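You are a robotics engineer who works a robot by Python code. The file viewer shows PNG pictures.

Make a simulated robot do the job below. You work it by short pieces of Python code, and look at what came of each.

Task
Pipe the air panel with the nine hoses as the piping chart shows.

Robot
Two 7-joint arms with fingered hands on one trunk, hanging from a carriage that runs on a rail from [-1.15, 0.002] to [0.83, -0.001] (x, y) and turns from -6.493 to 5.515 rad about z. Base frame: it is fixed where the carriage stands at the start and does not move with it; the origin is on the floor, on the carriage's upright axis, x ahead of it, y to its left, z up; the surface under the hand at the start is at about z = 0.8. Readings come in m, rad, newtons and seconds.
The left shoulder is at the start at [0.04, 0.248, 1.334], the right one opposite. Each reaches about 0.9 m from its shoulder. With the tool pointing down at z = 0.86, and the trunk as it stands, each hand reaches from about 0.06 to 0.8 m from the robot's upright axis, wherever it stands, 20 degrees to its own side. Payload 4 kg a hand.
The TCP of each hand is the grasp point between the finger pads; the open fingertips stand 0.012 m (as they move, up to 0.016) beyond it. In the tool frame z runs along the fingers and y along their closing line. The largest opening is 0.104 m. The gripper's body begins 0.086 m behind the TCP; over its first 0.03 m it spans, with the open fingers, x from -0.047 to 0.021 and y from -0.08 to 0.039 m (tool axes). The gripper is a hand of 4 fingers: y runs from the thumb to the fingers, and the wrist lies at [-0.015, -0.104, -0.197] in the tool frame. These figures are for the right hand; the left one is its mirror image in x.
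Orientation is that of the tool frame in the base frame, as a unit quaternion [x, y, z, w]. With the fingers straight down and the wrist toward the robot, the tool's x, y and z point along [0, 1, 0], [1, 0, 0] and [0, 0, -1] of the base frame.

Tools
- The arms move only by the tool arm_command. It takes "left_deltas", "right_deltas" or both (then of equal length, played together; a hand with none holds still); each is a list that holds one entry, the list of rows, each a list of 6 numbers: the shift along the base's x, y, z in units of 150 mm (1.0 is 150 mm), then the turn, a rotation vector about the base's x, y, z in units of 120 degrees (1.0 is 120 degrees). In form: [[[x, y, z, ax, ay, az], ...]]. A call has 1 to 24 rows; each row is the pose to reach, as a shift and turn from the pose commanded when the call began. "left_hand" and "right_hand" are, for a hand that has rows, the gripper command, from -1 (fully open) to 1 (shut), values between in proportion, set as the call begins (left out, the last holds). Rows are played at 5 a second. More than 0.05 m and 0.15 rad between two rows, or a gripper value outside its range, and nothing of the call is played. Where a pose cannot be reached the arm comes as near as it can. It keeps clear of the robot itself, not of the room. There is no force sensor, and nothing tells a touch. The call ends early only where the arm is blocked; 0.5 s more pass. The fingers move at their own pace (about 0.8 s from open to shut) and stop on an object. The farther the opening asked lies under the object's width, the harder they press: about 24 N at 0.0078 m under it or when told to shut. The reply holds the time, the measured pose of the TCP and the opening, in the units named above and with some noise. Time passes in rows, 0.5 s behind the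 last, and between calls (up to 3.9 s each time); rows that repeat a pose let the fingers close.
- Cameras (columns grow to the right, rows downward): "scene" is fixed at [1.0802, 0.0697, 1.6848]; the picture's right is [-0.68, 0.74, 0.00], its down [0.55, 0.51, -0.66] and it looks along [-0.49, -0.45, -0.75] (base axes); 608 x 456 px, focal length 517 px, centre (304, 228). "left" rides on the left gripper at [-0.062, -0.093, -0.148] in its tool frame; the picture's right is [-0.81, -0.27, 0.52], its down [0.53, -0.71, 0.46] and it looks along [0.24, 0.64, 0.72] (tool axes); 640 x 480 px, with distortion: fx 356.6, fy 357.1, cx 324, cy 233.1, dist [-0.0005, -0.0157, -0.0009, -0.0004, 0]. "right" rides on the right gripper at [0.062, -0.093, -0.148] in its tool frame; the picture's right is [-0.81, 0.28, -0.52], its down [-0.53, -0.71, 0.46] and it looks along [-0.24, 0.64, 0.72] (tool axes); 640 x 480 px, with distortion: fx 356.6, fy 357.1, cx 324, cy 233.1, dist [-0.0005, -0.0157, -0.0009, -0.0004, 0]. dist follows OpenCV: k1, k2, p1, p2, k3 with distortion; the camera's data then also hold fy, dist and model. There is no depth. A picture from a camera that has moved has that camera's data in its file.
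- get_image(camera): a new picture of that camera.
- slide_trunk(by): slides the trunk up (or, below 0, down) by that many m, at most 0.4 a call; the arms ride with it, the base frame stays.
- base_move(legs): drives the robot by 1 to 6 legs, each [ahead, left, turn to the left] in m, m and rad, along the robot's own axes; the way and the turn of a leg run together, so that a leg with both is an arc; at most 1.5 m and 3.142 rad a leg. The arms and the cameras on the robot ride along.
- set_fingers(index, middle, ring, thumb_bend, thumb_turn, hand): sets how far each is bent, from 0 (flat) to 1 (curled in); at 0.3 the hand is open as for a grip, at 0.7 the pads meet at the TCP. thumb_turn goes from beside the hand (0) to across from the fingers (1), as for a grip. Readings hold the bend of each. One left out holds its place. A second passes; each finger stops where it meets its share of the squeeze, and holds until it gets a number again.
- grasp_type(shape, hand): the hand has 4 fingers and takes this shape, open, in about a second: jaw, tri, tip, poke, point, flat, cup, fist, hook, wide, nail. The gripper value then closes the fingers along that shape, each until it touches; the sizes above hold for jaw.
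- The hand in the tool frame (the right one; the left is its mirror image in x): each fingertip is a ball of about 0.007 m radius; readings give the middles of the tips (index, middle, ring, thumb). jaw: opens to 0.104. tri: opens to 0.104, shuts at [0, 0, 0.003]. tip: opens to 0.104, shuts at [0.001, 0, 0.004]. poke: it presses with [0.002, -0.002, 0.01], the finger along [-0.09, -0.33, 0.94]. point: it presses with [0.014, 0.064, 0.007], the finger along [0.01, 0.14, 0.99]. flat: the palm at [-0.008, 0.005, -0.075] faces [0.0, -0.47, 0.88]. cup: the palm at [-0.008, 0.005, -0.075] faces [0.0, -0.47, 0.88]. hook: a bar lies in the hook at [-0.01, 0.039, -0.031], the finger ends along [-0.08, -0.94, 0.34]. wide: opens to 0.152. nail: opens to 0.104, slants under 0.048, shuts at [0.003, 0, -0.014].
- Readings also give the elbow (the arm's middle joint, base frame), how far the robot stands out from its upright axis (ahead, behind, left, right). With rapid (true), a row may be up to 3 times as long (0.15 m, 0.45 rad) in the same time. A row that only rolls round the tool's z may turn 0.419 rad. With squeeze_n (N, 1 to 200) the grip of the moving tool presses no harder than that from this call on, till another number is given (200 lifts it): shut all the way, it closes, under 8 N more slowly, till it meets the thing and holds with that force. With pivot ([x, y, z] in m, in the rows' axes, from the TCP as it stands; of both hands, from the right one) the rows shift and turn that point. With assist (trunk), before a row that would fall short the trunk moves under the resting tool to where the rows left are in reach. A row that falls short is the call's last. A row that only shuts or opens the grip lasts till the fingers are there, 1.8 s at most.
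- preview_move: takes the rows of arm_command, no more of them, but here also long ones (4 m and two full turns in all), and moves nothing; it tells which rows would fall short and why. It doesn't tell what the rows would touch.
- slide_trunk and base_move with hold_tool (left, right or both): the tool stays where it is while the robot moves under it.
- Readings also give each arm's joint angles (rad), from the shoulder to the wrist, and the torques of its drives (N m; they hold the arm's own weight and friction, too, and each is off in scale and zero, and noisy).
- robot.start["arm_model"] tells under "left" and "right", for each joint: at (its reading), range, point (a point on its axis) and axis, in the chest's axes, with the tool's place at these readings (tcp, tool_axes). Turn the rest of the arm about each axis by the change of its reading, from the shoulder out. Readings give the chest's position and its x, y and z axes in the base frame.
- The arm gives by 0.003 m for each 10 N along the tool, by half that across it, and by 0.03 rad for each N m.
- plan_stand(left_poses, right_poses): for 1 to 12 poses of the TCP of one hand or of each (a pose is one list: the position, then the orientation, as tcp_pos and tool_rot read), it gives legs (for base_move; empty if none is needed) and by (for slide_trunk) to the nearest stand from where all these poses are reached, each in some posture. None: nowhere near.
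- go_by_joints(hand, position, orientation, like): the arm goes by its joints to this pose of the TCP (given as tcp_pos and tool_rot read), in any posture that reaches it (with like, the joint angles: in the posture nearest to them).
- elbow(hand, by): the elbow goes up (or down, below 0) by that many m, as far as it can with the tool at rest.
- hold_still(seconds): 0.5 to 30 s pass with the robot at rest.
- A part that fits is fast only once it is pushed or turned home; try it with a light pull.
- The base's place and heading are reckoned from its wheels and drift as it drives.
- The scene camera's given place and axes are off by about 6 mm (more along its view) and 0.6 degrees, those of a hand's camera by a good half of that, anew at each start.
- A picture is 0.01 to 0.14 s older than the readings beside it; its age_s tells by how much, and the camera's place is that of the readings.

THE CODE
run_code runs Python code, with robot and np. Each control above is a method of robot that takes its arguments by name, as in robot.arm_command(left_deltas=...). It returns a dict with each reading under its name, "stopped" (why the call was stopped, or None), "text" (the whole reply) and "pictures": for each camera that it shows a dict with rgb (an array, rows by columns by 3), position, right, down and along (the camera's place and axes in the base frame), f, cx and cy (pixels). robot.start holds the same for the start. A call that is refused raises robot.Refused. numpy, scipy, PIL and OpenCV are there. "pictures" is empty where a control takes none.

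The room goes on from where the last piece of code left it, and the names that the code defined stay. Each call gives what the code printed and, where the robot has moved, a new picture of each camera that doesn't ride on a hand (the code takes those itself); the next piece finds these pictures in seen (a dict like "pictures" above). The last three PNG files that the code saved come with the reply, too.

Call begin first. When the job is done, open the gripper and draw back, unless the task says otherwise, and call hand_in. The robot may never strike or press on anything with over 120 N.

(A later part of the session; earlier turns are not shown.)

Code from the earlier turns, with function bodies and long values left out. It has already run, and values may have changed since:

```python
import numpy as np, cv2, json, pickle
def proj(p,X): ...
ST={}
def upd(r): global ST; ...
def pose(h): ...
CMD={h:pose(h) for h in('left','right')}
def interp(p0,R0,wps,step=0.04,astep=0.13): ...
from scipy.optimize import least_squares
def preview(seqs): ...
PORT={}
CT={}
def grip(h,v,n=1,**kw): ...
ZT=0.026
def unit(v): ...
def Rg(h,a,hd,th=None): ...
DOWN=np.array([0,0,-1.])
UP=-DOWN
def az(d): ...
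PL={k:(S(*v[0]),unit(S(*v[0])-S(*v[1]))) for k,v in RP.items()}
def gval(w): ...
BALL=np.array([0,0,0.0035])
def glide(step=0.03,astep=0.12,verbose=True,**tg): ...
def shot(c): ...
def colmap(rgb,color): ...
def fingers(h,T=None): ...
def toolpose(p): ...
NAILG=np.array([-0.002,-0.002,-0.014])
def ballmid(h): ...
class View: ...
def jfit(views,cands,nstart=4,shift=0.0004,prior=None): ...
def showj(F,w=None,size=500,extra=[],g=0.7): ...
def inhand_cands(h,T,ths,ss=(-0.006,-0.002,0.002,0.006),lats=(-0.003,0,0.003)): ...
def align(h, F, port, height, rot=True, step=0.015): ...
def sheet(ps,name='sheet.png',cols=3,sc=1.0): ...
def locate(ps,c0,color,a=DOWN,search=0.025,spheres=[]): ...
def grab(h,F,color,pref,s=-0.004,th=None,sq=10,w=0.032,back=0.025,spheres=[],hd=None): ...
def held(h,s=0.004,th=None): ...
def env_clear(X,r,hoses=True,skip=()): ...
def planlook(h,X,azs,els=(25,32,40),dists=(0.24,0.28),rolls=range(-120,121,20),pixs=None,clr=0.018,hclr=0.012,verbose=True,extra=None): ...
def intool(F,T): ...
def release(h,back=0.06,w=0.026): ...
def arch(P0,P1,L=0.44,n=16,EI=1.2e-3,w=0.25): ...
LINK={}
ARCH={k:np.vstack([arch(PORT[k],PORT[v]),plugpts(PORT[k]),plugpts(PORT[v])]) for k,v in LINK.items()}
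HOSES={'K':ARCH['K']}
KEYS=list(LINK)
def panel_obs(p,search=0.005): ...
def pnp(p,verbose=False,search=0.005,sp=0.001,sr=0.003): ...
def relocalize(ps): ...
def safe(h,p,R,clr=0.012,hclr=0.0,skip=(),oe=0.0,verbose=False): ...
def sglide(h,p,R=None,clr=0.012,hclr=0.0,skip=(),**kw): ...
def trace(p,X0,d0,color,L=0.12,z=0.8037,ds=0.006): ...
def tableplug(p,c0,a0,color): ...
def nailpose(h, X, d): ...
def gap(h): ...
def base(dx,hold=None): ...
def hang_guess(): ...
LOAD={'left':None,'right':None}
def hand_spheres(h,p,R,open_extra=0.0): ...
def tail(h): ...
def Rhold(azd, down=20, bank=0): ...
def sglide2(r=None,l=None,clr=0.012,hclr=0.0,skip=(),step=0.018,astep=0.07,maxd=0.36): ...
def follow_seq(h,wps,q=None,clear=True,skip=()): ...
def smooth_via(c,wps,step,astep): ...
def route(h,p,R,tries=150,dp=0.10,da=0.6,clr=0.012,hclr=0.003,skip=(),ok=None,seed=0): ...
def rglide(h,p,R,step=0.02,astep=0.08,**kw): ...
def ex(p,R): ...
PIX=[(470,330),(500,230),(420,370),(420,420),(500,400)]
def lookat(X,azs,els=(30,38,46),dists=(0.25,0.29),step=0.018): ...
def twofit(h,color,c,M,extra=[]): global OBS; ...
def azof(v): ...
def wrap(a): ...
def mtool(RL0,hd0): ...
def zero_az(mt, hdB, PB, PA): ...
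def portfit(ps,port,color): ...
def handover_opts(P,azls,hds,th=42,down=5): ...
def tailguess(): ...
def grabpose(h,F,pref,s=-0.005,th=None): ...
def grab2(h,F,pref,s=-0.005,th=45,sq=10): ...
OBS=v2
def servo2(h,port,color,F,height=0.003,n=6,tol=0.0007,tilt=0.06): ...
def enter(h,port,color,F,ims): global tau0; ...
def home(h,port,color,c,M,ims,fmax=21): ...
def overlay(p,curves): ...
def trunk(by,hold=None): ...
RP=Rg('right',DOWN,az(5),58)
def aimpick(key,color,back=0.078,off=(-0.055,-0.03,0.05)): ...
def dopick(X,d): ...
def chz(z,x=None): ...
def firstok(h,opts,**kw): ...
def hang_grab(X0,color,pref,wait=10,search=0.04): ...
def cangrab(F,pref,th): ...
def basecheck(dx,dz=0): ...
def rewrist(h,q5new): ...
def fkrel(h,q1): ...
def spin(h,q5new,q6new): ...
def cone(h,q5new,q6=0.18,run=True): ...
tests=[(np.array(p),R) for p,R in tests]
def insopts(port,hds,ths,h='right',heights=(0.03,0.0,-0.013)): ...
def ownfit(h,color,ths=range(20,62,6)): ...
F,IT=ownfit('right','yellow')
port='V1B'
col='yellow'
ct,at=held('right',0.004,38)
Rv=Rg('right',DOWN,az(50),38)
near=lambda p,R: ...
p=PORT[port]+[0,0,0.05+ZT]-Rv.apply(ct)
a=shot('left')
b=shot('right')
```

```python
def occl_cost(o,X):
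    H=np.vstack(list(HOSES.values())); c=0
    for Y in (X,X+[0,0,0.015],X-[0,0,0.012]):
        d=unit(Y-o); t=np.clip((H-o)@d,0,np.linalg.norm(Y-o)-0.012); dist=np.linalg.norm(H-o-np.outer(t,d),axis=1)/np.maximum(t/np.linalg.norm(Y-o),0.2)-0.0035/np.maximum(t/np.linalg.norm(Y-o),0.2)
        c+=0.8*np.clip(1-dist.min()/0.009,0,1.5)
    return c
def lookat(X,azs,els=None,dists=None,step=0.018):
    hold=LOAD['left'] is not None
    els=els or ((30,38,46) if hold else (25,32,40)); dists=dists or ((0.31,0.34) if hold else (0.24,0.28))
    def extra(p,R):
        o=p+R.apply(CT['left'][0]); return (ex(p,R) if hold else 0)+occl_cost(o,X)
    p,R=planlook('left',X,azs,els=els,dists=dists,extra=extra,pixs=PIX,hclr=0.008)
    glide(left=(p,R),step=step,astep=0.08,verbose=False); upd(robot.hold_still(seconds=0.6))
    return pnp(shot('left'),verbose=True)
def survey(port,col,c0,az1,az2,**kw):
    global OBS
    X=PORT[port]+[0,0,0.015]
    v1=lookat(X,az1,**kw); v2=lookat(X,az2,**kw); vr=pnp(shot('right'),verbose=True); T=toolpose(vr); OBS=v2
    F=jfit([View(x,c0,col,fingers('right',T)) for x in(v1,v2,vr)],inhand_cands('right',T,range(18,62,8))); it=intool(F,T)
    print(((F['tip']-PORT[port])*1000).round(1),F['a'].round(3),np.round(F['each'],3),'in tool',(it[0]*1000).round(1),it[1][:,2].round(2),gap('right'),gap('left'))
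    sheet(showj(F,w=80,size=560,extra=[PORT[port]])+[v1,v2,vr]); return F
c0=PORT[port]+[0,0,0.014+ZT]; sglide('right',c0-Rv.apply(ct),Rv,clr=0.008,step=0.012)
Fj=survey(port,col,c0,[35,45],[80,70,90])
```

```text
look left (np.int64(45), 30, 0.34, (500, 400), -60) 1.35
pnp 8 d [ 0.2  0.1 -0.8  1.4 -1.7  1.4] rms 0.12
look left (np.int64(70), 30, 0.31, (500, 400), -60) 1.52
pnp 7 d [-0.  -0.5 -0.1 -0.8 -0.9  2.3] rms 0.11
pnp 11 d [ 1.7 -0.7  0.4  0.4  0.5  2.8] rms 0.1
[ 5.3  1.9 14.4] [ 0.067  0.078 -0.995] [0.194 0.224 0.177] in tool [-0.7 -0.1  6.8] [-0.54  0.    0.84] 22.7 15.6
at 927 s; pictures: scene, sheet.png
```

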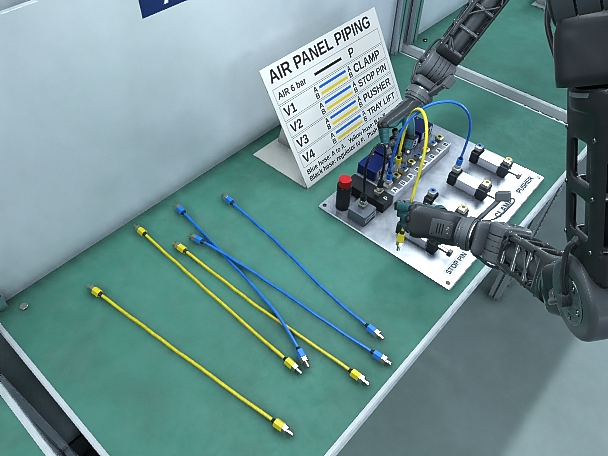

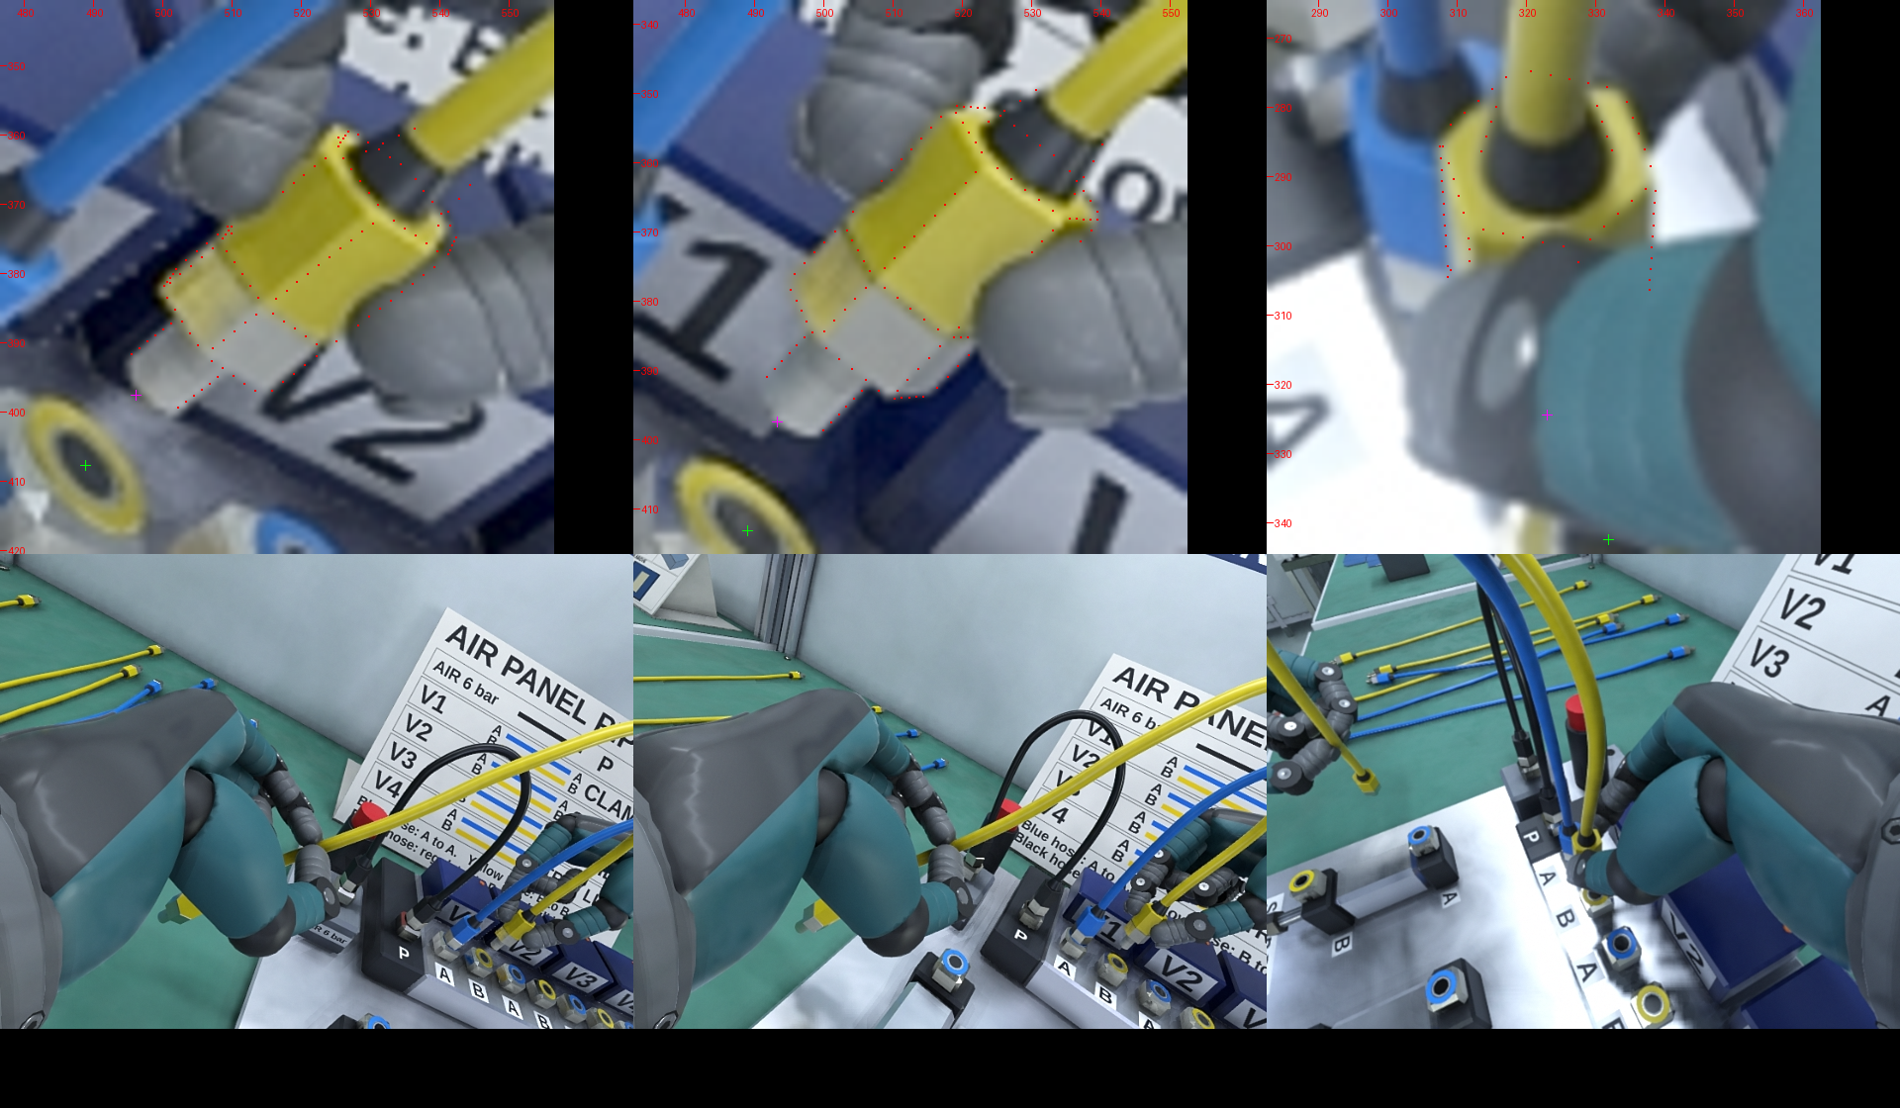

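```python
def insert(port,col,F):
    ims=[]; c,M=align('right',F,port,0.006); F=twofit('right',col,c,M); print('aligned',((F['tip']-PORT[port])*1000).round(1),F['a'].round(3))
    c,M,F=enter('right',port,col,F,ims); ok=False
    if F and not F['jam'] and F['depth']>0.0045: c,M,ok=home('right',port,col,c,M,ims)
    sheet(ims,cols=4); return c,M,ok
c,M,ok=insert(port,col,Fj)
```

```text
aligned [-0.9  0.1  5.2] [-0.022  0.002 -1.   ]
servo [-0.2 -0.7  4. ] [-0.021  0.005 -1.   ] [0.241 0.175] in tool [-1.3  0.   6.8] [-0.54 -0.02  0.84] 21.9
servo [-0.2 -0.3  3.3] [-0.009  0.015 -1.   ] [0.233 0.167] in tool [-0.9 -0.1  6.5] [-0.53 -0.01  0.85] 22.5
nom 2.0 depth 2.3 lat 0.3 a [ 0.01  0.05 -1.  ] F [ 0.4 -0.3  0.4] gap 22.5 sc 0.23
nom 4.0 depth 2.8 lat 0.4 a [-0.04 -0.02 -1.  ] F [ 1.4 -0.7  1. ] gap 22.5 sc 0.23
nom 7.0 depth 4.2 lat 0.7 a [-0.05  0.01 -1.  ] F [ 0.8 -0.   4.1] gap 22.4 sc 0.22
nom 10.0 depth 6.2 lat 0.8 a [-0.07  0.   -1.  ] F [ 0.8 -0.   6.1] gap 22.4 sc 0.22
home depth 6.5 a [-0.08  0.01 -1.  ] F [-1.   1.1 11.1] gap 21.7 sc 0.22
home depth 7.0 a [-0.09  0.02 -1.  ] F [-0.  1. 16.] gap 22.6 sc 0.21
home depth 9.0 a [-0.06 -0.   -1.  ] F [-0.6  1.1 17.5] gap 21.8 sc 0.22
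home depth 13.2 a [-0.    0.04 -1.  ] F [-0.3  1.6 14.6] gap 22.4 sc 0.20
pull [ 2.9 -3.6 -5.5] depth 12.8
holds True
at 938 s; pictures: scene, sheet.png
```

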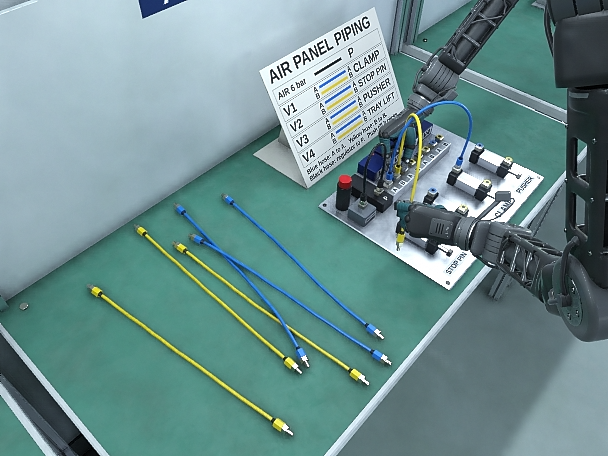

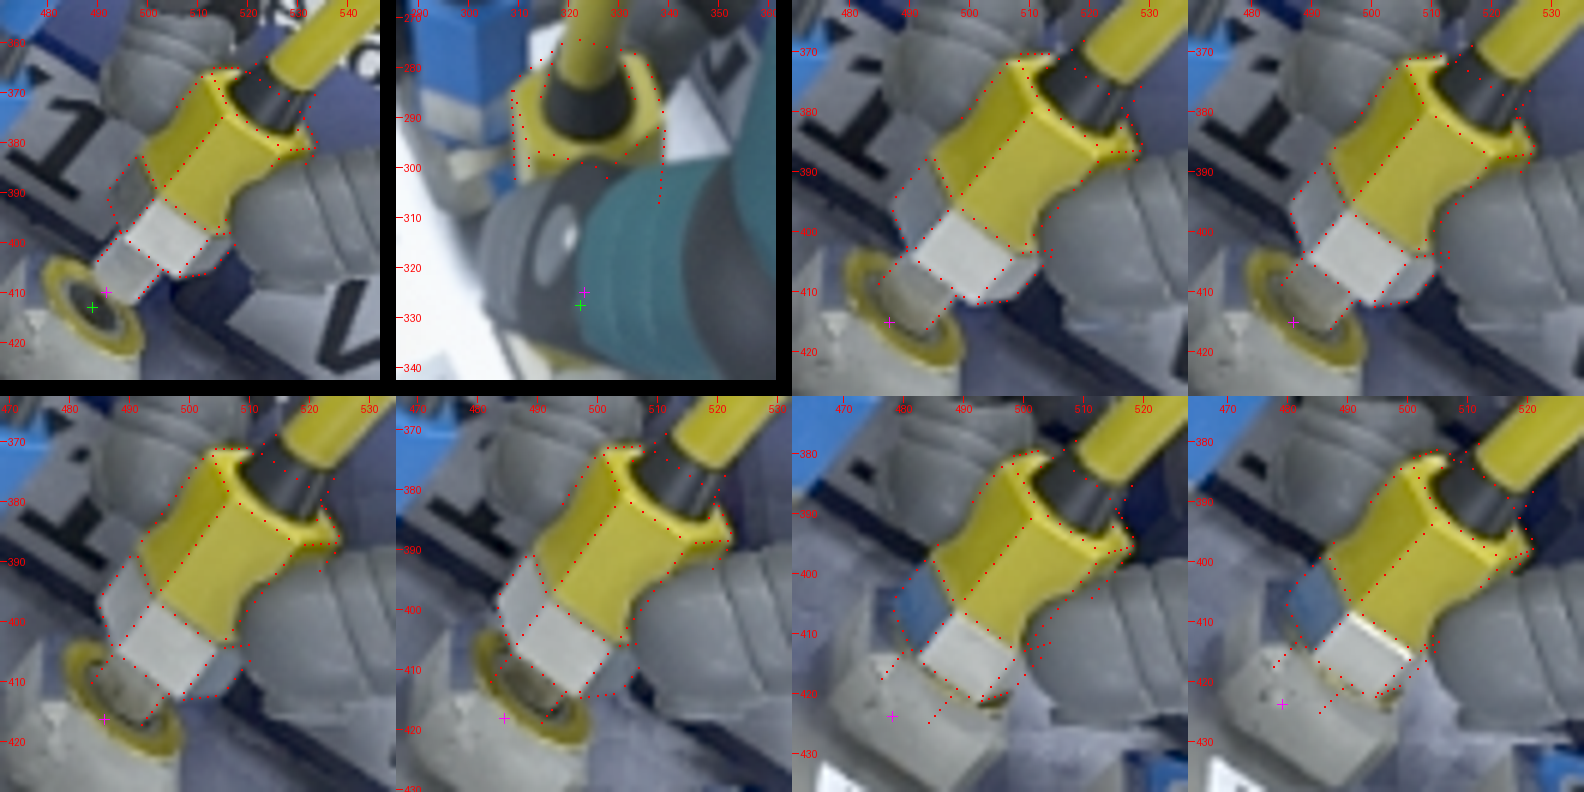

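```python
def temparch(port):
    t,R=CMD['left']; P=t+R.apply(NAILG); HOSES['tmp']=arch(PORT[port],P-[0,0,0.034],L=0.375)
def letgo(up=0.07):
    release('right',back=0.05); grip('right',gval(0.032),squeeze_n=10)
    t,R=CMD['right']; sglide('right',t+[-0.02,-0.02,up],None,hclr=-0.002,step=0.02)
letgo(0.10)
sglide('left',[0.36,-0.21,1.02],Rhold(205,10),step=0.018,astep=0.08,hclr=0.005)
sglide('left',[0.29,-0.19,1.04],Rhold(190,5),step=0.018,astep=0.08,hclr=0.005)
temparch('V1B')
def tailguess():
    t,R=pose('left'); a=R.apply([1,0,0]); return t+R.apply(NAILG)+0.077*a,a
def taillook(col,hds=(5,-30)):
    cA,aA=tailguess(); vs=[]
    for hd,th in zip(hds,(60,50)):
        opts=[]
        for dhd,dth,back in((0,0,0.09),(-10,0,0.08),(0,-10,0.08),(-15,-10,0.07),(0,-15,0.1)):
            R=Rg('right',DOWN,az(hd+dhd),th+dth); opts.append((cA-R.apply(BALL+[0,0,back]),R))
        firstok('right',opts,hclr=0.006,tries=40); upd(robot.hold_still(seconds=1)); vs.append(shot('right'))
    F=locate(vs,cA,col,a=aA,search=0.025); sheet(showj(F,w=90,size=540)+[shot('left')]+vs); print(ST['right_joint angles']); return F
Fa=taillook('yellow')
```

```text
route right 24 [0.156 0.013 0.031 0.081] [ 0.09  1.14 -1.49  2.28 -0.92 -0.58  2.45]
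route right 0 [0.162 0.051 0.027 0.195] [-0.18  0.84 -1.57  2.14 -1.27 -1.26  2.81]
locate [ 0.319  -0.1914  0.9637] [ 0.164  0.042 -0.986] corner az 39 col [0.7, 0.69] res 0.9 [np.float64(0.157), np.float64(0.182)]
[0.066, 0.819, -1.833, 2.133, -1.183, -1.403, 2.868]
at 958 s; pictures: scene, sheet.png
```

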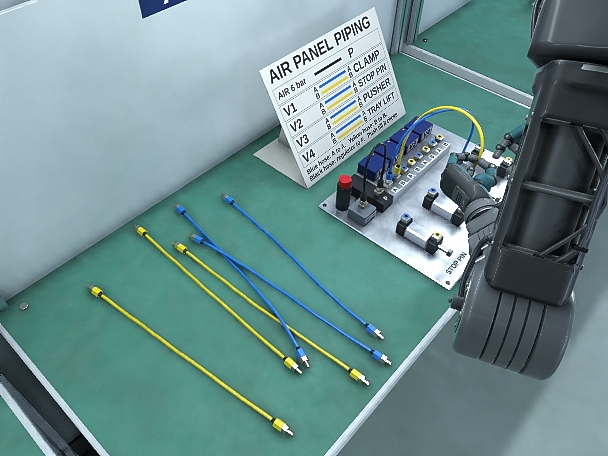

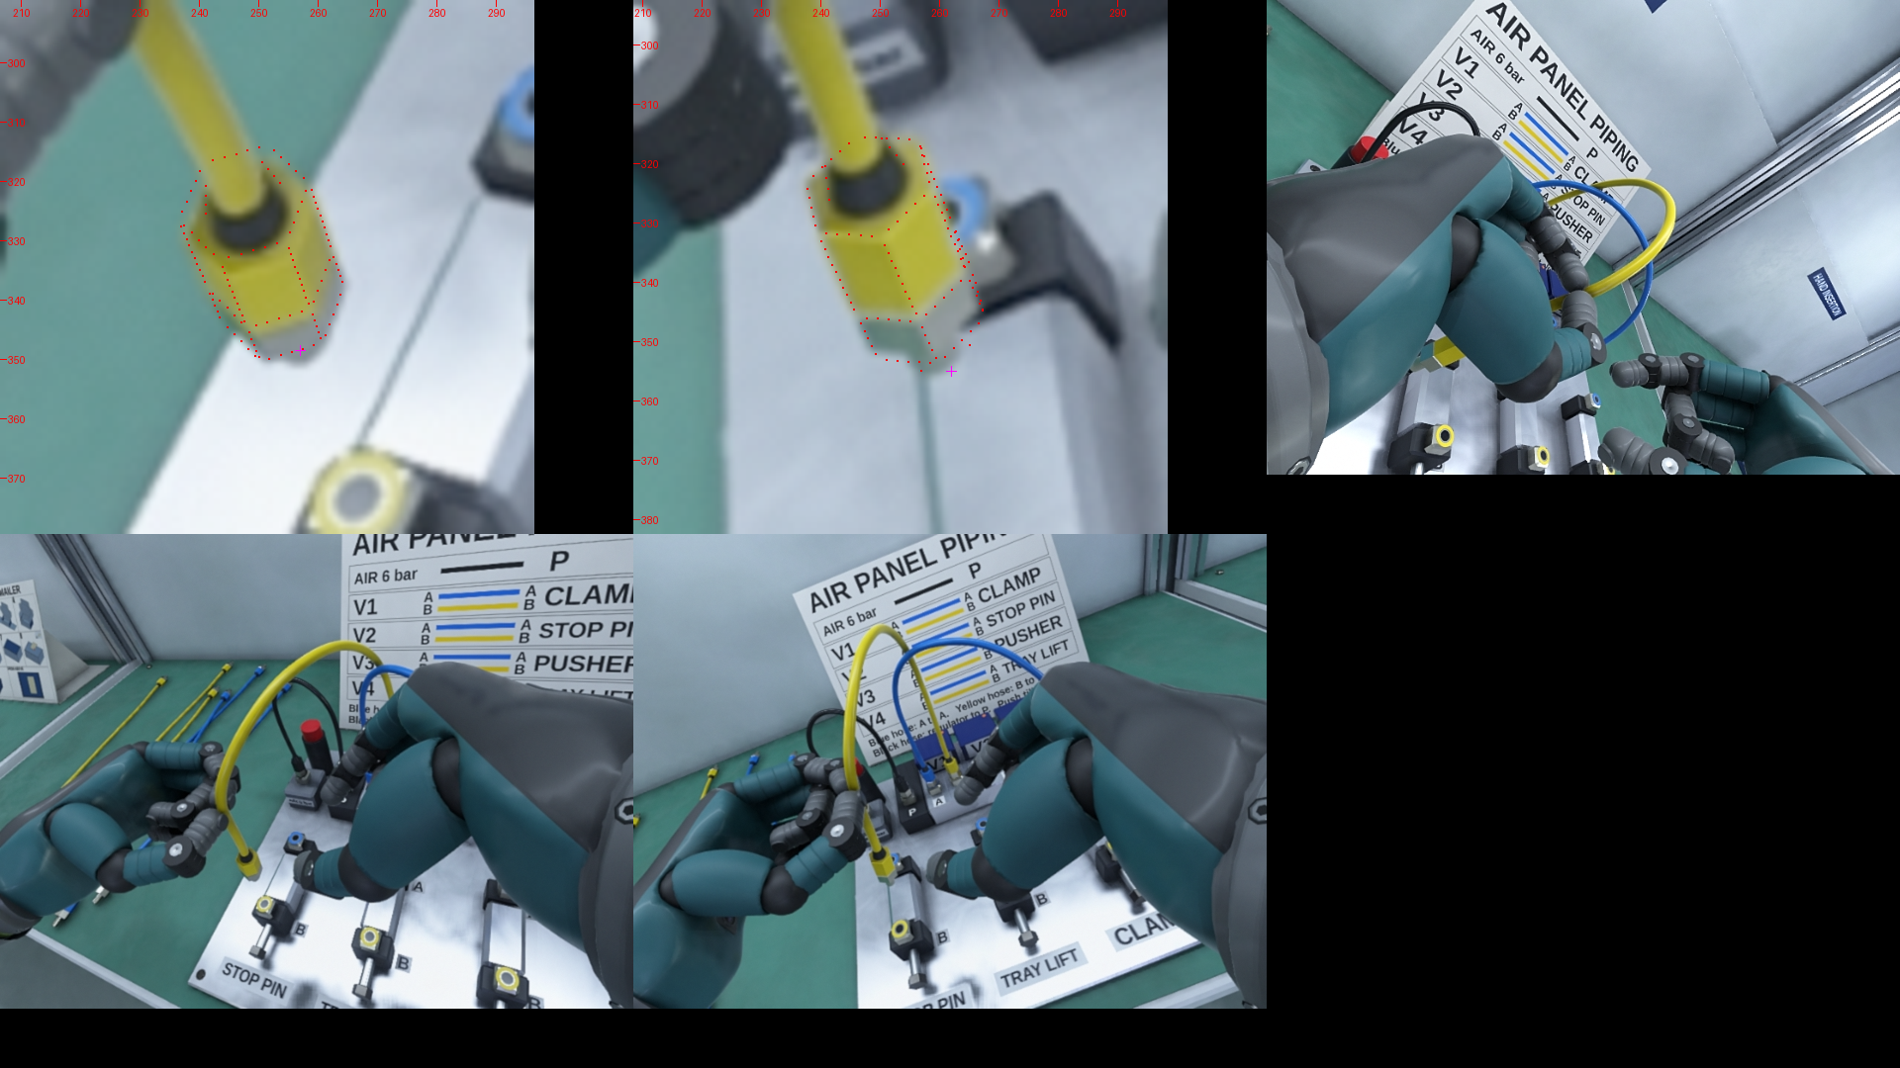

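```python
insopts('CB',range(-50,41,10),(35,45))
LOAD['left']=None; HOSES.pop('tmp',None)
if cangrab(Fa,-30,45):
    ims=grab('right',Fa,'yellow',-30,s=-0.005,th=45,spheres=fingers('left')); sheet(ims); print(ST['right_joint angles'])
```

```text
CB th 35 -50:10/56 -40:10/52 -30:10/47 -20:10/44 -10:10/41 0:10/36 10:10/31 20:10/27 30:10/18 40:10/11
CB th 45 -50:10/56 -40:10/53 -30:10/49 -20:10/44 -10:10/41 0:10/38 10:10/32 20:10/28 30:10/21 40:10/10
45 -22 (array([-0.03,  0.69, -1.53,  1.93, -1.11, -0.98,  2.83]), array([0.102, 0.103, 0.017, 0.138])) True 
grab shift [-2.   0.2 -0.7] col 0.58 [np.float64(0.157)]
closed 0.0099 [0.0001 0.0099 0.0035] [-0.0004 -0.0148  0.0033] gap 24.7
[0.197, 0.682, -1.78, 1.93, -1.019, -1.11, 2.927]
at 963 s; pictures: scene, sheet.png
```

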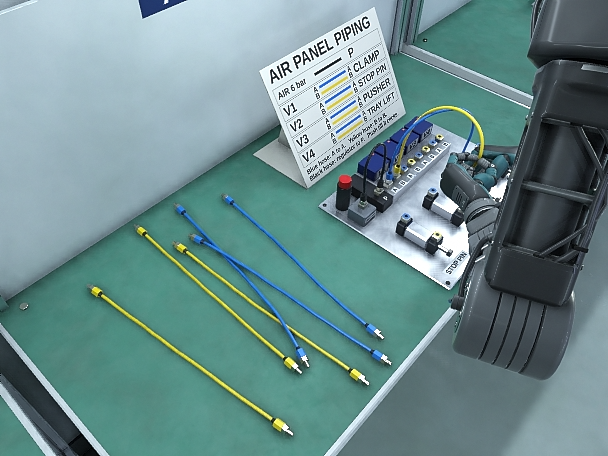

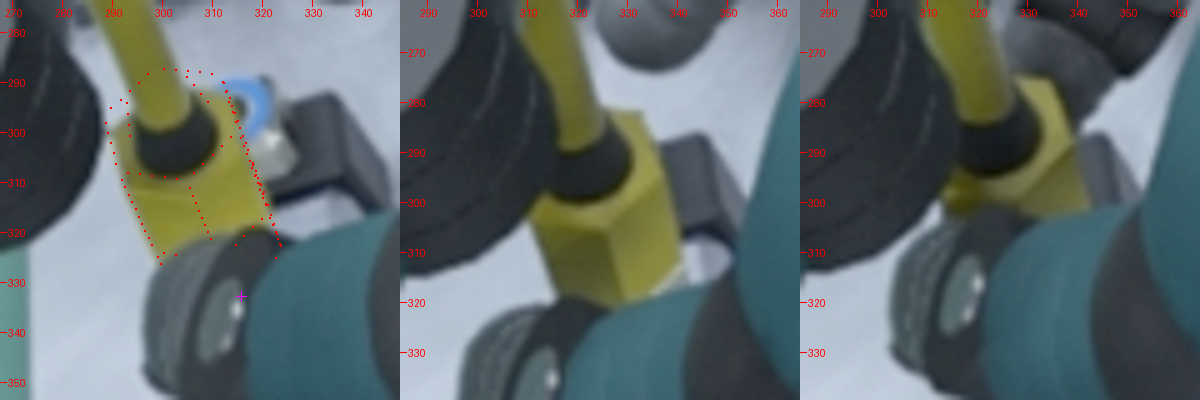

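```python
def leftoff():
    grip('left',gval(0.035),n=3); t,R=CMD['left']; glide(left=(t+R.apply([0,0,-0.07]),R),step=0.015,verbose=False); print('right gap',gap('right'))
def carry(port,hd,th=45,hgt=0.015):
    ct,at=held('right',0.005,th); Rc=Rg('right',DOWN,az(hd),th); c0=PORT[port]+[0,0,hgt+ZT]
    rglide('right',c0+[0,0,0.04]-Rc.apply(ct),Rc,step=0.015,astep=0.07,dp=0.04,da=0.4)
    sglide('right',c0-Rc.apply(ct),Rc,step=0.015); print(gap('right'),ST['right_joint angles']); return c0
leftoff(); port='CB'; c0=carry(port,15)
Fj=survey(port,col,c0,[5,-5,15],[60,50])
```

```text
right gap 24.7
route right 20 [0.078 0.014 0.068 0.059] [-0.66  0.93 -0.45  1.88 -0.88  0.26  2.12]
23.8 [-0.62, 0.763, -0.407, 1.724, -1.03, 0.38, 2.164]
look left (np.int64(5), 32, 0.28, (420, 420), -60) 1.09
pnp 10 d [ 1.2 -0.9  0.7  0.2 -2.3  3.5] rms 0.14
look left (np.int64(50), 25, 0.24, (420, 370), -40) 0.93
pnp 4 d [ 0.1 -0.5 -0.2 -2.1 -3.9  1.2] rms 0.1
pnp 16 d [ 0.4 -0.8  0.   2.5  0.3  0.6] rms 0.14
[ 2.6 -5.4 20.1] [ 0.095  0.009 -0.995] [0.201 0.191 0.183] in tool [-0.9 -0.3  2.8] [-0.63  0.02  0.77] 24.4 50.6
at 982 s; pictures: scene, sheet.png
```

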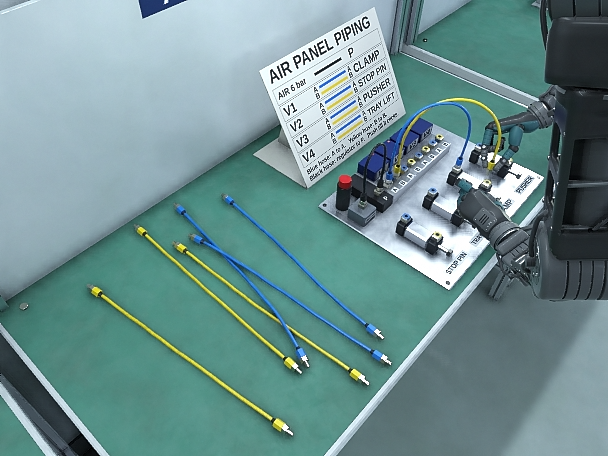

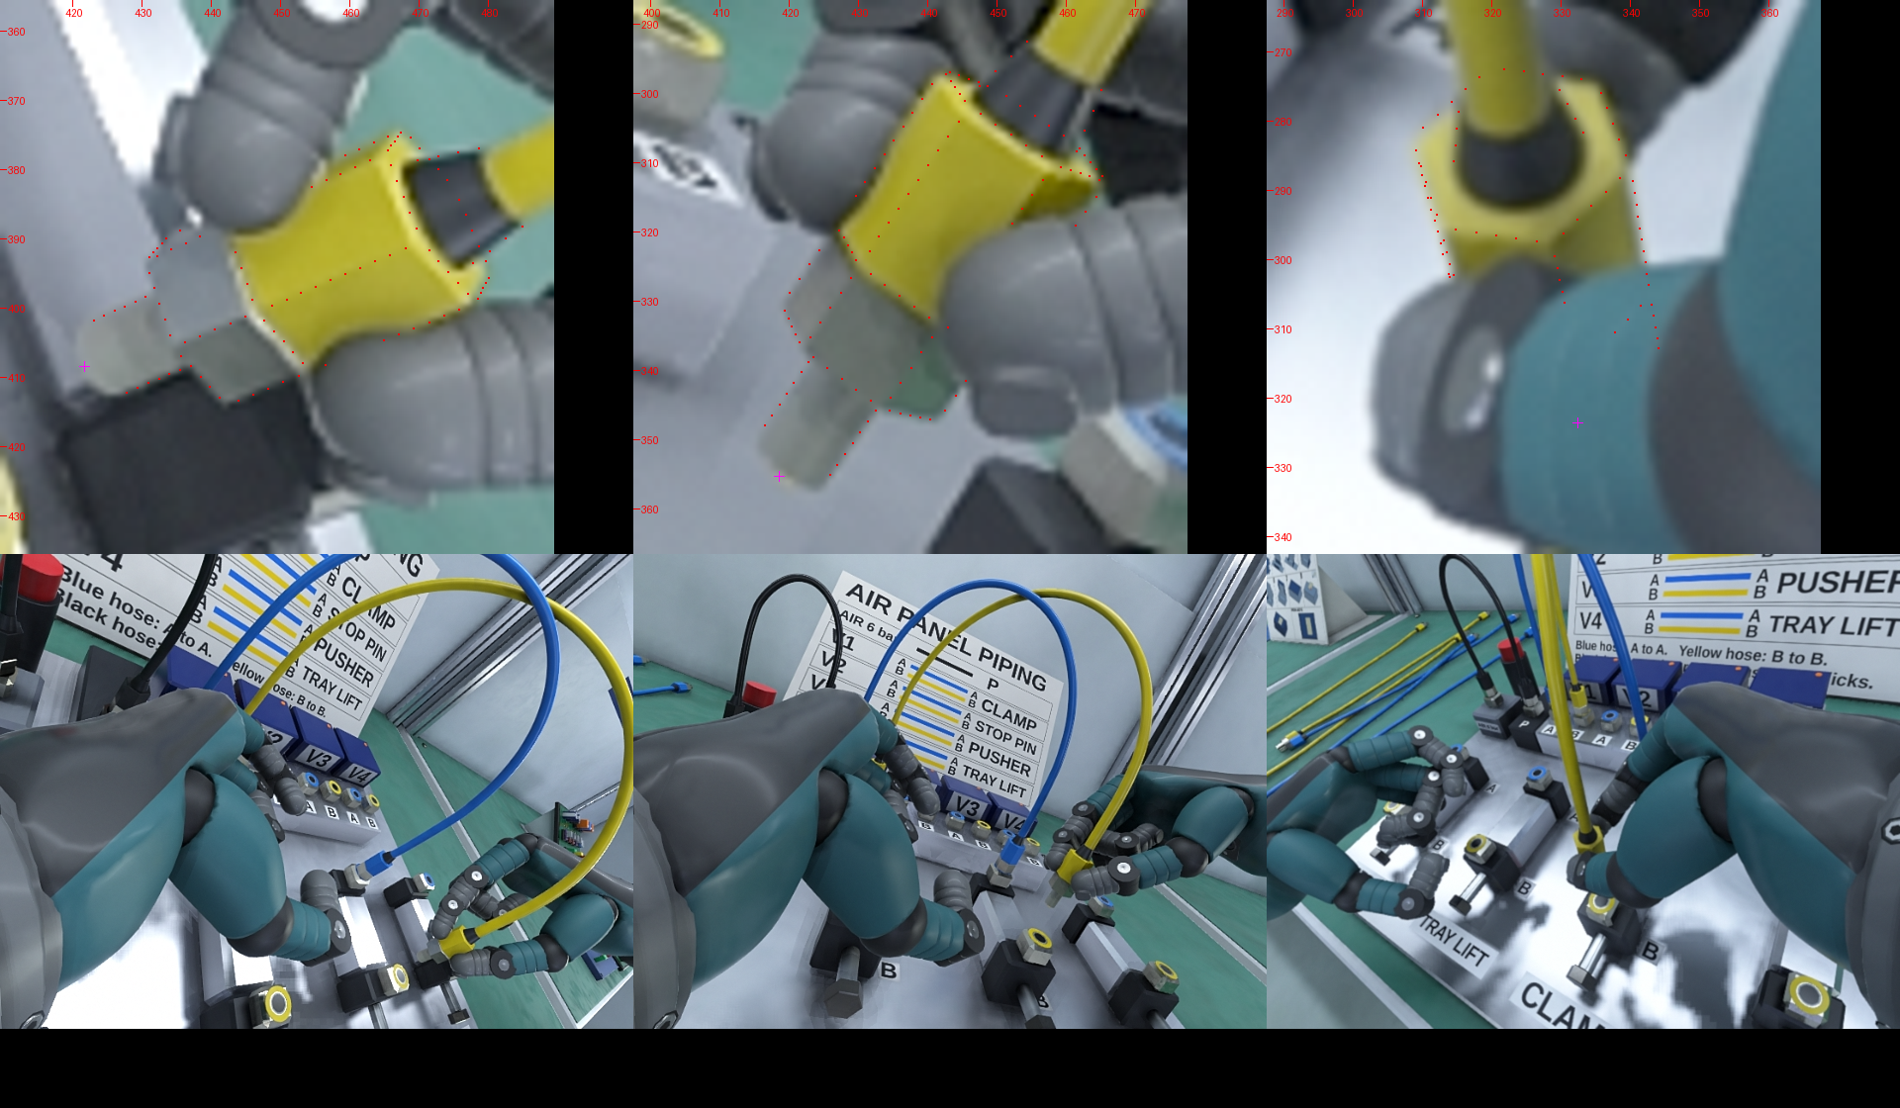

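```python
c,M,ok=insert(port,col,Fj)
```

```text
aligned [-0.4  1.1  6. ] [-0.006  0.031 -1.   ]
servo [0.9 0.4 3. ] [-0.004  0.036 -0.999] [0.16  0.189] in tool [-0.8 -0.2  2.6] [-0.64 -0.02  0.77] 23.6
servo [-0.  -0.1  2.9] [-0.007  0.035 -0.999] [0.167 0.185] in tool [-0.8 -0.2  2.6] [-0.64 -0.02  0.77] 23.6
nom 2.0 depth 2.3 lat 0.2 a [ 0.03  0.05 -1.  ] F [0.2 0.2 0.6] gap 23.6 sc 0.16
nom 4.0 depth 3.2 lat 0.2 a [ 0.03  0.07 -1.  ] F [ 1.1 -0.1  1.7] gap 23.6 sc 0.15
nom 7.0 depth 4.6 lat 0.2 a [ 0.04  0.07 -1.  ] F [-0.7  0.3  6.4] gap 23.6 sc 0.15
nom 10.0 depth 7.0 lat -0.2 a [-0.05  0.03 -1.  ] F [0.9 0.2 6.2] gap 24.0 sc 0.17
home depth 7.9 a [-0.01  0.1  -1.  ] F [ 0.1  0.4 10.2] gap 22.0 sc 0.16
home depth 9.1 a [-0.02  0.1  -0.99] F [-1.2  0.9 15.4] gap 23.4 sc 0.16
home depth 12.2 a [-0.03  0.07 -1.  ] F [-0.6 -0.1 12.8] gap 23.4 sc 0.15
pull [ 0.2 -1.7 -6.9] depth 12.6
holds True
at 992 s; pictures: scene, sheet.png
```

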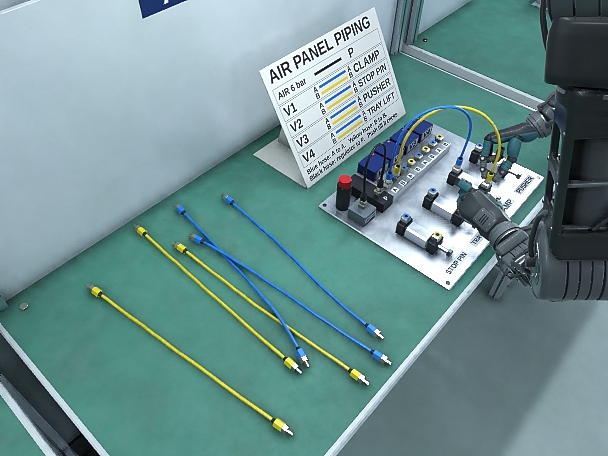

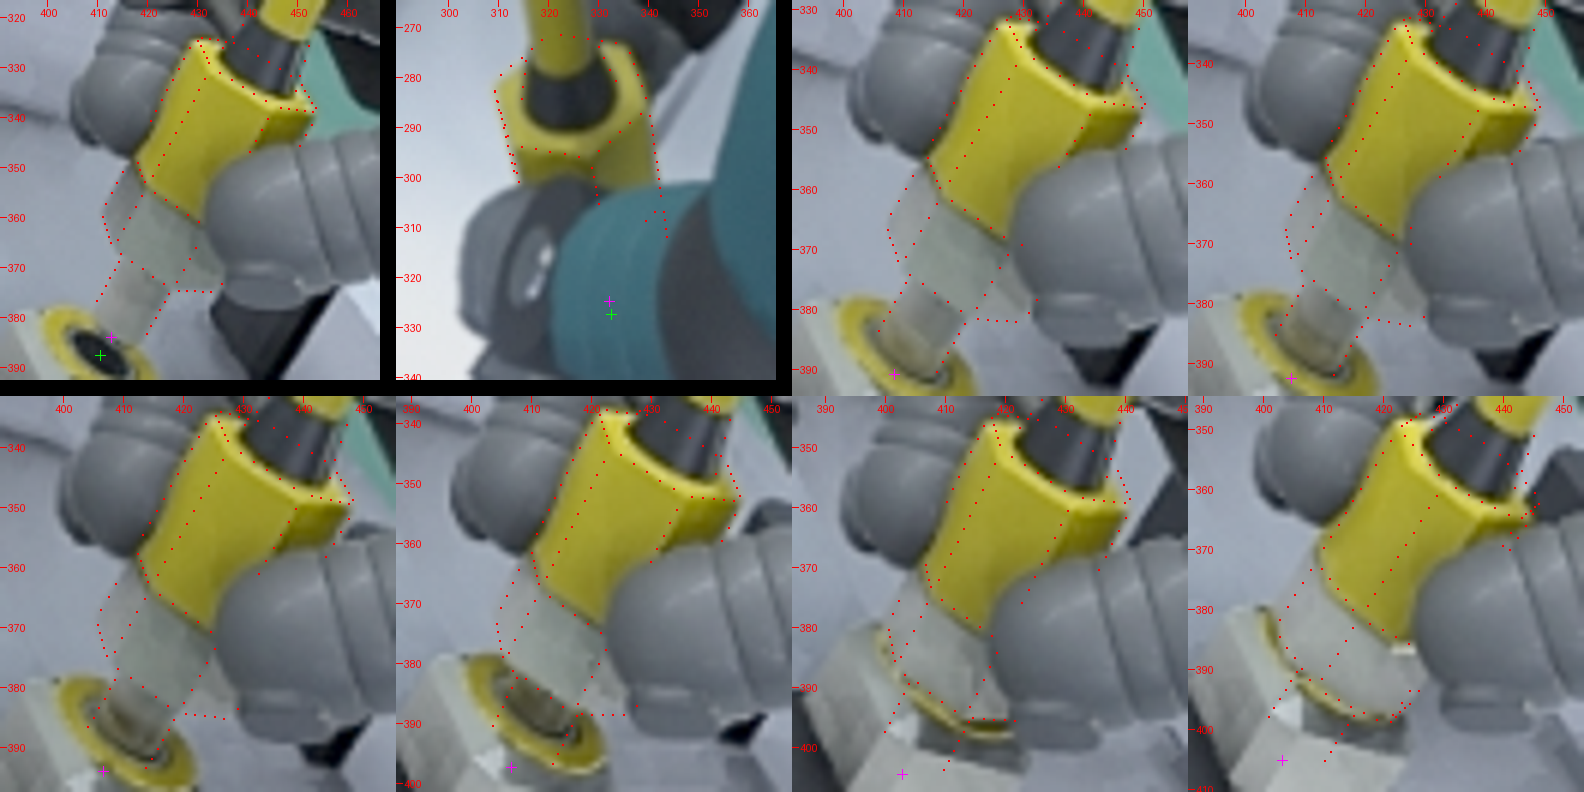

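```python
release('right'); grip('right',gval(0.032),squeeze_n=10); HOSES['V1B']=ARCH['V1B'].copy()
from scipy.ndimage import distance_transform_edt, map_coordinates, maximum_filter
def ridge(p,color):
    m=colmap(p['rgb'],color)>0.5; din=distance_transform_edt(m); sk=(din>=maximum_filter(din,3)-0.3)&m
    return distance_transform_edt(~sk)
def fitarch(key,views,start=None):
    color='blue' if key.endswith('A') else 'yellow'; H0=ARCH[key]; n=49; H=H0[:n]; s=np.linspace(0,1,n); u=unit(np.r_[(H[-1]-H[0])[:2],0]); w=np.cross(UP,u)
    hz=(H[:,2]-H[0,2]); hz=hz/hz.max(); DT=[ridge(p,color) for p in views]
    def mk(x): return H+np.outer(hz*x[0]+np.sin(2*np.pi*s)*x[1],w)+np.outer(hz*x[2]+np.sin(2*np.pi*s)*x[3],u)+np.outer(hz**2*x[4]+np.sin(2*np.pi*s)*x[5],UP)
    def rs(x):
        Y=mk(x*1e-3); out=[]
        for p,D in zip(views,DT):
            z=(Y-p['position'])@p['along']; uv=proj(p,Y); ins=(z>0.03)&(uv[:,0]>1)&(uv[:,0]<D.shape[1]-2)&(uv[:,1]>1)&(uv[:,1]<D.shape[0]-2)
            d=map_coordinates(D,[np.clip(uv[:,1],0,D.shape[0]-1),np.clip(uv[:,0],0,D.shape[1]-1)],order=1)*np.abs(z)/p['f']*1000
            out.append(np.where(ins,d,2.0))
        return np.r_[np.concatenate(out),x/[12,12,12,6,8,6]]
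    best=None
    for x0 in([0]*6,[15,0,0,0,0,0],[-15,0,0,0,0,0],[0,12,0,0,0,0],[0,-12,0,0,0,0],[0,0,15,0,0,0],[0,0,-15,0,0,0]):
        r=least_squares(rs,np.array(x0,float),loss='cauchy',f_scale=3,diff_step=None,x_scale=5)
        if best is None or r.cost<best.cost: best=r
    HOSES[key]=np.vstack([mk(best.x*1e-3),H0[n:]]); print(key,best.x.round(0),round(best.cost))
a=pnp(shot('left')); b=pnp(shot('right')); s=shot('scene')
for k in('V1A','V1B'): fitarch(k,[a,b,s])
sheet([overlay(x,[HOSES['V1A'],HOSES['V1B']]) for x in(a,b,s)])
```

```text
V1A [-11.   7.  -3.   0.  -5.   3.] 657
V1B [ 12.   2.  -5.  -5. -10.  -3.] 598
at 996 s; pictures: scene, sheet.png
```

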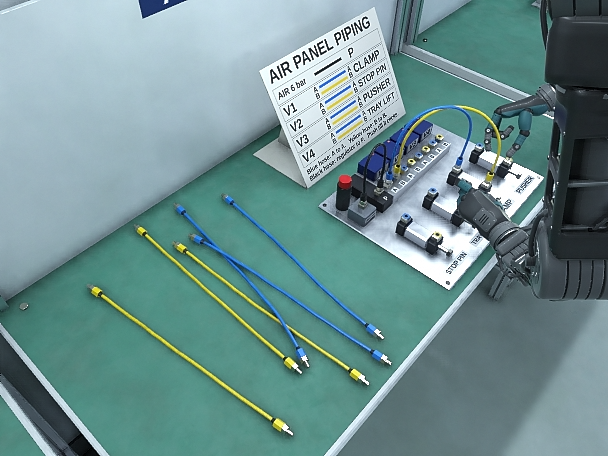

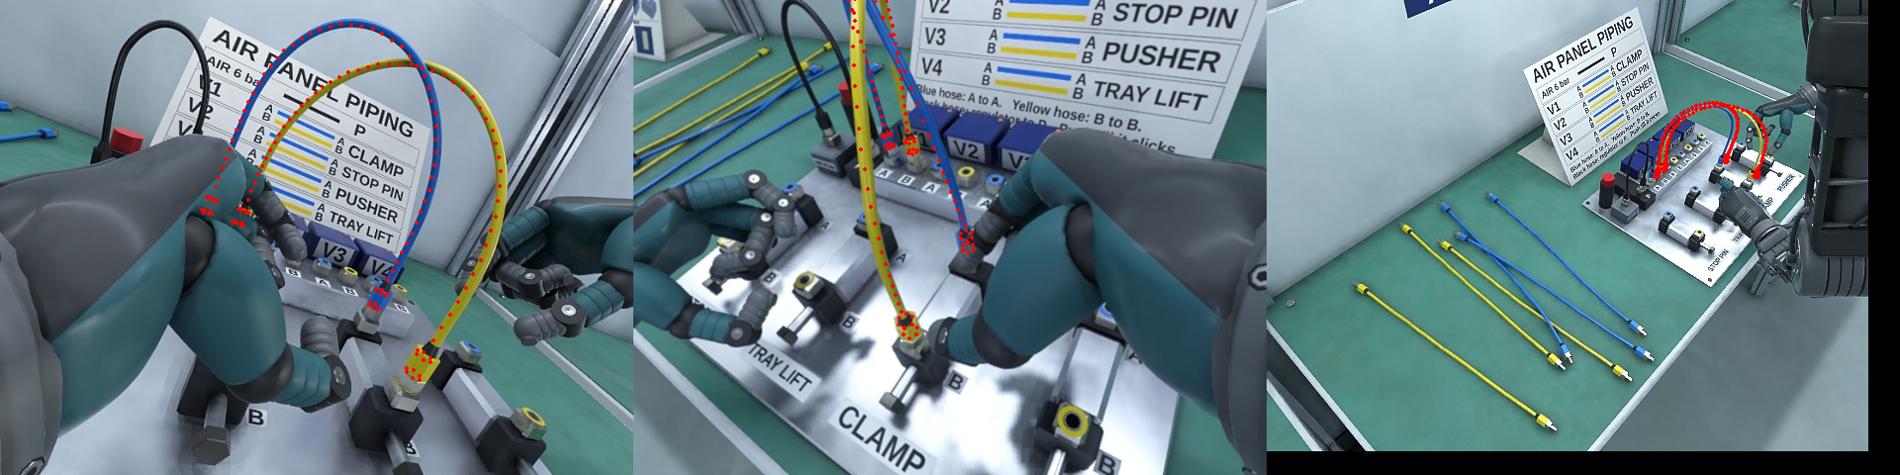

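```python
H_=dict(HOSES)
for k in KEYS[2:]:
    insopts(k,range(20,81,10),(33,42))
    insopts(LINK[k],range(-90,41,10),(42,))
    HOSES[k]=ARCH[k]
HOSES.clear(); HOSES.update(H_)
```

```text
V2A th 33 20:3/-6 30:3/10 40:4/12 50:5/9 60:7/7 70:8/3 80:8/-2
V2A th 42 20:1/14 30:1/15 40:1/12 50:1/9 60:1/7 70:1/4 80:1/-1
SA th 42 -90:10/81 -80:10/78 -70:10/76 -60:10/73 -50:10/69 -40:10/65 -30:10/61 -20:10/57 -10:10/52 0:10/31 10:10/4 20:10/-20 30:10/-35 40:10/-41
V2B th 33 20:3/17 30:3/14 40:3/11 50:4/9 60:6/6 70:8/3 80:8/-1
V2B th 42 20:0/17 30:0/14 40:0/11 50:0/8 60:0/6 70:0/3 80:0/-1
SB th 42 -90:10/66 -80:10/64 -70:10/61 -60:10/58 -50:10/56 -40:10/53 -30:10/48 -20:10/44 -10:10/41 0:10/38 10:10/32 20:10/28 30:10/3 40:10/-16
V3A th 33 20:3/18 30:3/15 40:3/12 50:4/9 60:6/7 70:8/3 80:8/-1
V3A th 42 20:0/18 30:0/15 40:0/12 50:0/9 60:0/7 70:0/4 80:0/-0
PA th 42 -90:10/10 -80:10/23 -70:10/37 -60:10/53 -50:10/71 -40:10/88 -30:10/90 -20:10/92 -10:10/94 0:10/95 10:10/93 20:10/91 30:10/88 40:10/85
V3B th 33 20:2/-13 30:3/-13 40:3/2 50:4/9 60:6/6 70:8/3 80:8/-1
V3B th 42 20:0/-10 30:0/8 40:0/11 50:0/8 60:0/6 70:0/3 80:0/-1
PB th 42 -90:10/59 -80:10/64 -70:10/61 -60:10/58 -50:10/56 -40:10/53 -30:10/48 -20:10/44 -10:10/41 0:10/36 10:10/31 20:10/27 30:10/19 40:10/9
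V4A th 33 20:2/-12 30:2/5 40:3/12 50:4/9 60:6/7 70:8/3 80:8/-1
V4A th 42 20:0/10 30:0/15 40:0/12 50:0/9 60:0/7 70:0/4 80:0/0
TA th 42 -90:10/-5 -80:10/2 -70:10/16 -60:10/28 -50:10/20 -40:10/11 -30:10/-1 -20:10/-7 -10:10/-23 0:10/-37 10:10/-21 20:10/-23 30:10/-45 40:10/-41
V4B th 33 20:2/15 30:2/14 40:3/11 50:3/9 60:5/6 70:7/3 80:7/-1
V4B th 42 20:1/17 30:1/14 40:0/11 50:0/8 60:0/6 70:0/3 80:0/-1
TB th 42 -90:10/58 -80:10/61 -70:10/57 -60:10/47 -50:10/36 -40:10/24 -30:10/11 -20:10/7 -10:10/1 0:10/-3 10:10/-15 20:10/-21 30:10/-31 40:10/-26
at 996 s; pictures: none, as the robot has not moved
```

```python
def gopick(key,color,bx=0.467,off=(-0.055,-0.03,0.05)):
    t,R=CMD['right']; sglide('right',t+[-0.02,0.0,0.05]+R.apply([0,0,-0.05]),None,hclr=-0.003)
    t,R=CMD['left']; firstok('left',[(t+d,R) for d in np.array([[0.10,0.02,0.08],[0.06,0.04,0.1],[0.1,0.05,0.02]])],hclr=0.004)
    x0=ST['chest position'][0]
    rglide('right',[x0-0.23,-0.42,1.19],RP,step=0.03,astep=0.12,hclr=0.008,tries=300,dp=0.15)
    c0,a0=PL[key+'f']; pn,Rn=nailpose('left',c0-0.078*a0,-a0)
    rglide('left',[pn[0]-(bx-x0),-0.42,1.15],Rn,step=0.03,astep=0.12,hclr=0.012,tries=300)
    m=basecheck(bx-x0); assert m.min()>0.02,m
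    base(bx-x0); trunk(1.32-ST['chest position'][2],'right')
    print(CMD['left'][0],ST['left_joint angles'],ST['left_elbow'])
    X,d,im=aimpick(key,color,off=off); sheet([im],cols=1); return X,d
Xp,dp=gopick('b2','blue')
```

```text
route left 0 [0.05  0.092 0.198 0.617] [-0.53  0.51 -0.97  1.6   0.77  0.87  0.3 ]
route right 0 [0.172 0.087 0.263 0.09 ] [-0.21  1.48 -0.41  2.07 -0.3   0.28  2.54]
route left 2 [0.123 0.067 0.265 0.338] [ 0.57  0.68 -0.8   1.93  1.35 -1.34 -0.8 ]
base [0.463, -0.0006, 1.5025] [0.464, 0.003, -1.552]
trunk [0.4629, -0.001, 1.4831] None
[ 0.555  -0.4181  1.1295] [0.55, 0.675, -0.787, 1.929, 1.335, -1.34, -0.81] [0.9013, -0.1909, 1.2662]
Traceback (most recent call last):
  File "code156", line 12, in <module>
    Xp,dp=gopick('b2','blue')
          ~~~~~~^^^^^^^^^^^^^
  File "code156", line 11, in gopick
    X,d,im=aimpick(key,color,off=off); sheet([im],cols=1); return X,d
           ~~~~~~~^^^^^^^^^^^^^^^^^^^
  File "code132", line 4, in aimpick
    sglide('left',pn+np.array(off),Rn); upd(robot.hold_still(seconds=0.5)); p=shot('left')
    ~~~~~~^^^^^^^^^^^^^^^^^^^^^^^^^^^^
  File "code86", line 51, in sglide
    if not ok: raise RuntimeError(f'unsafe {h} {m}')
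               ^^^^^^^^^^^^^^^^^^^^^^^^^^^^^^^^^^^^^
RuntimeError: unsafe left ik
at 1015 s; pictures: scene
```

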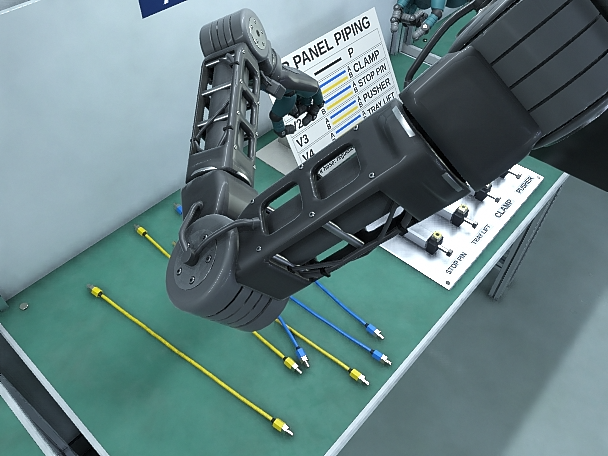

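```python
print(ST['right_joint angles'],CMD['right'][0])
def trunkto(z):
    # both hands ride; the right one is lifted first if it would come too low
    dz=z-ST['chest position'][2]
    if dz<0 and CMD['right'][0][2]+dz<1.17:
        t,R=CMD['right']; rglide('right',[t[0],t[1]-0.02,1.18-dz],R,step=0.03,astep=0.12)
    m=basecheck(0,dz); assert m.min()>0.02,m
    trunk(dz)
trunkto(1.31); print(CMD['left'][0],CMD['right'][0],ST['right_joint angles'])
Xp,dp,im=aimpick('b2','blue'); sheet([im],cols=1)
```

```text
[-0.496, 1.496, -0.075, 2.107, -0.428, 0.281, 2.693] [ 0.2353 -0.4232  1.1912]
route right 1 [0.251 0.182 0.27  0.264] [ 0.02  2.02 -0.35  2.23  0.33  0.36  2.46]
trunk [0.4626, -0.0005, 1.3082] None
[ 0.5521 -0.4192  0.9571] [ 0.2342 -0.4432  1.1806] [0.098, 1.96, -0.393, 2.232, 0.108, 0.349, 2.656]
plug [ 0.5514 -0.6408  0.807 ] [-0.07 -1.    0.  ] [np.float64(0.223)] pinch [ 0.557  -0.563   0.8037] [0.09 1.   0.  ] width [6.6 6.6 6.6 6.5 6.4 6.4 6.4 6.4 6.3 6.3 6.4 6.3 6.3 6.3 6.3]
at 1024 s; pictures: scene, sheet.png
```

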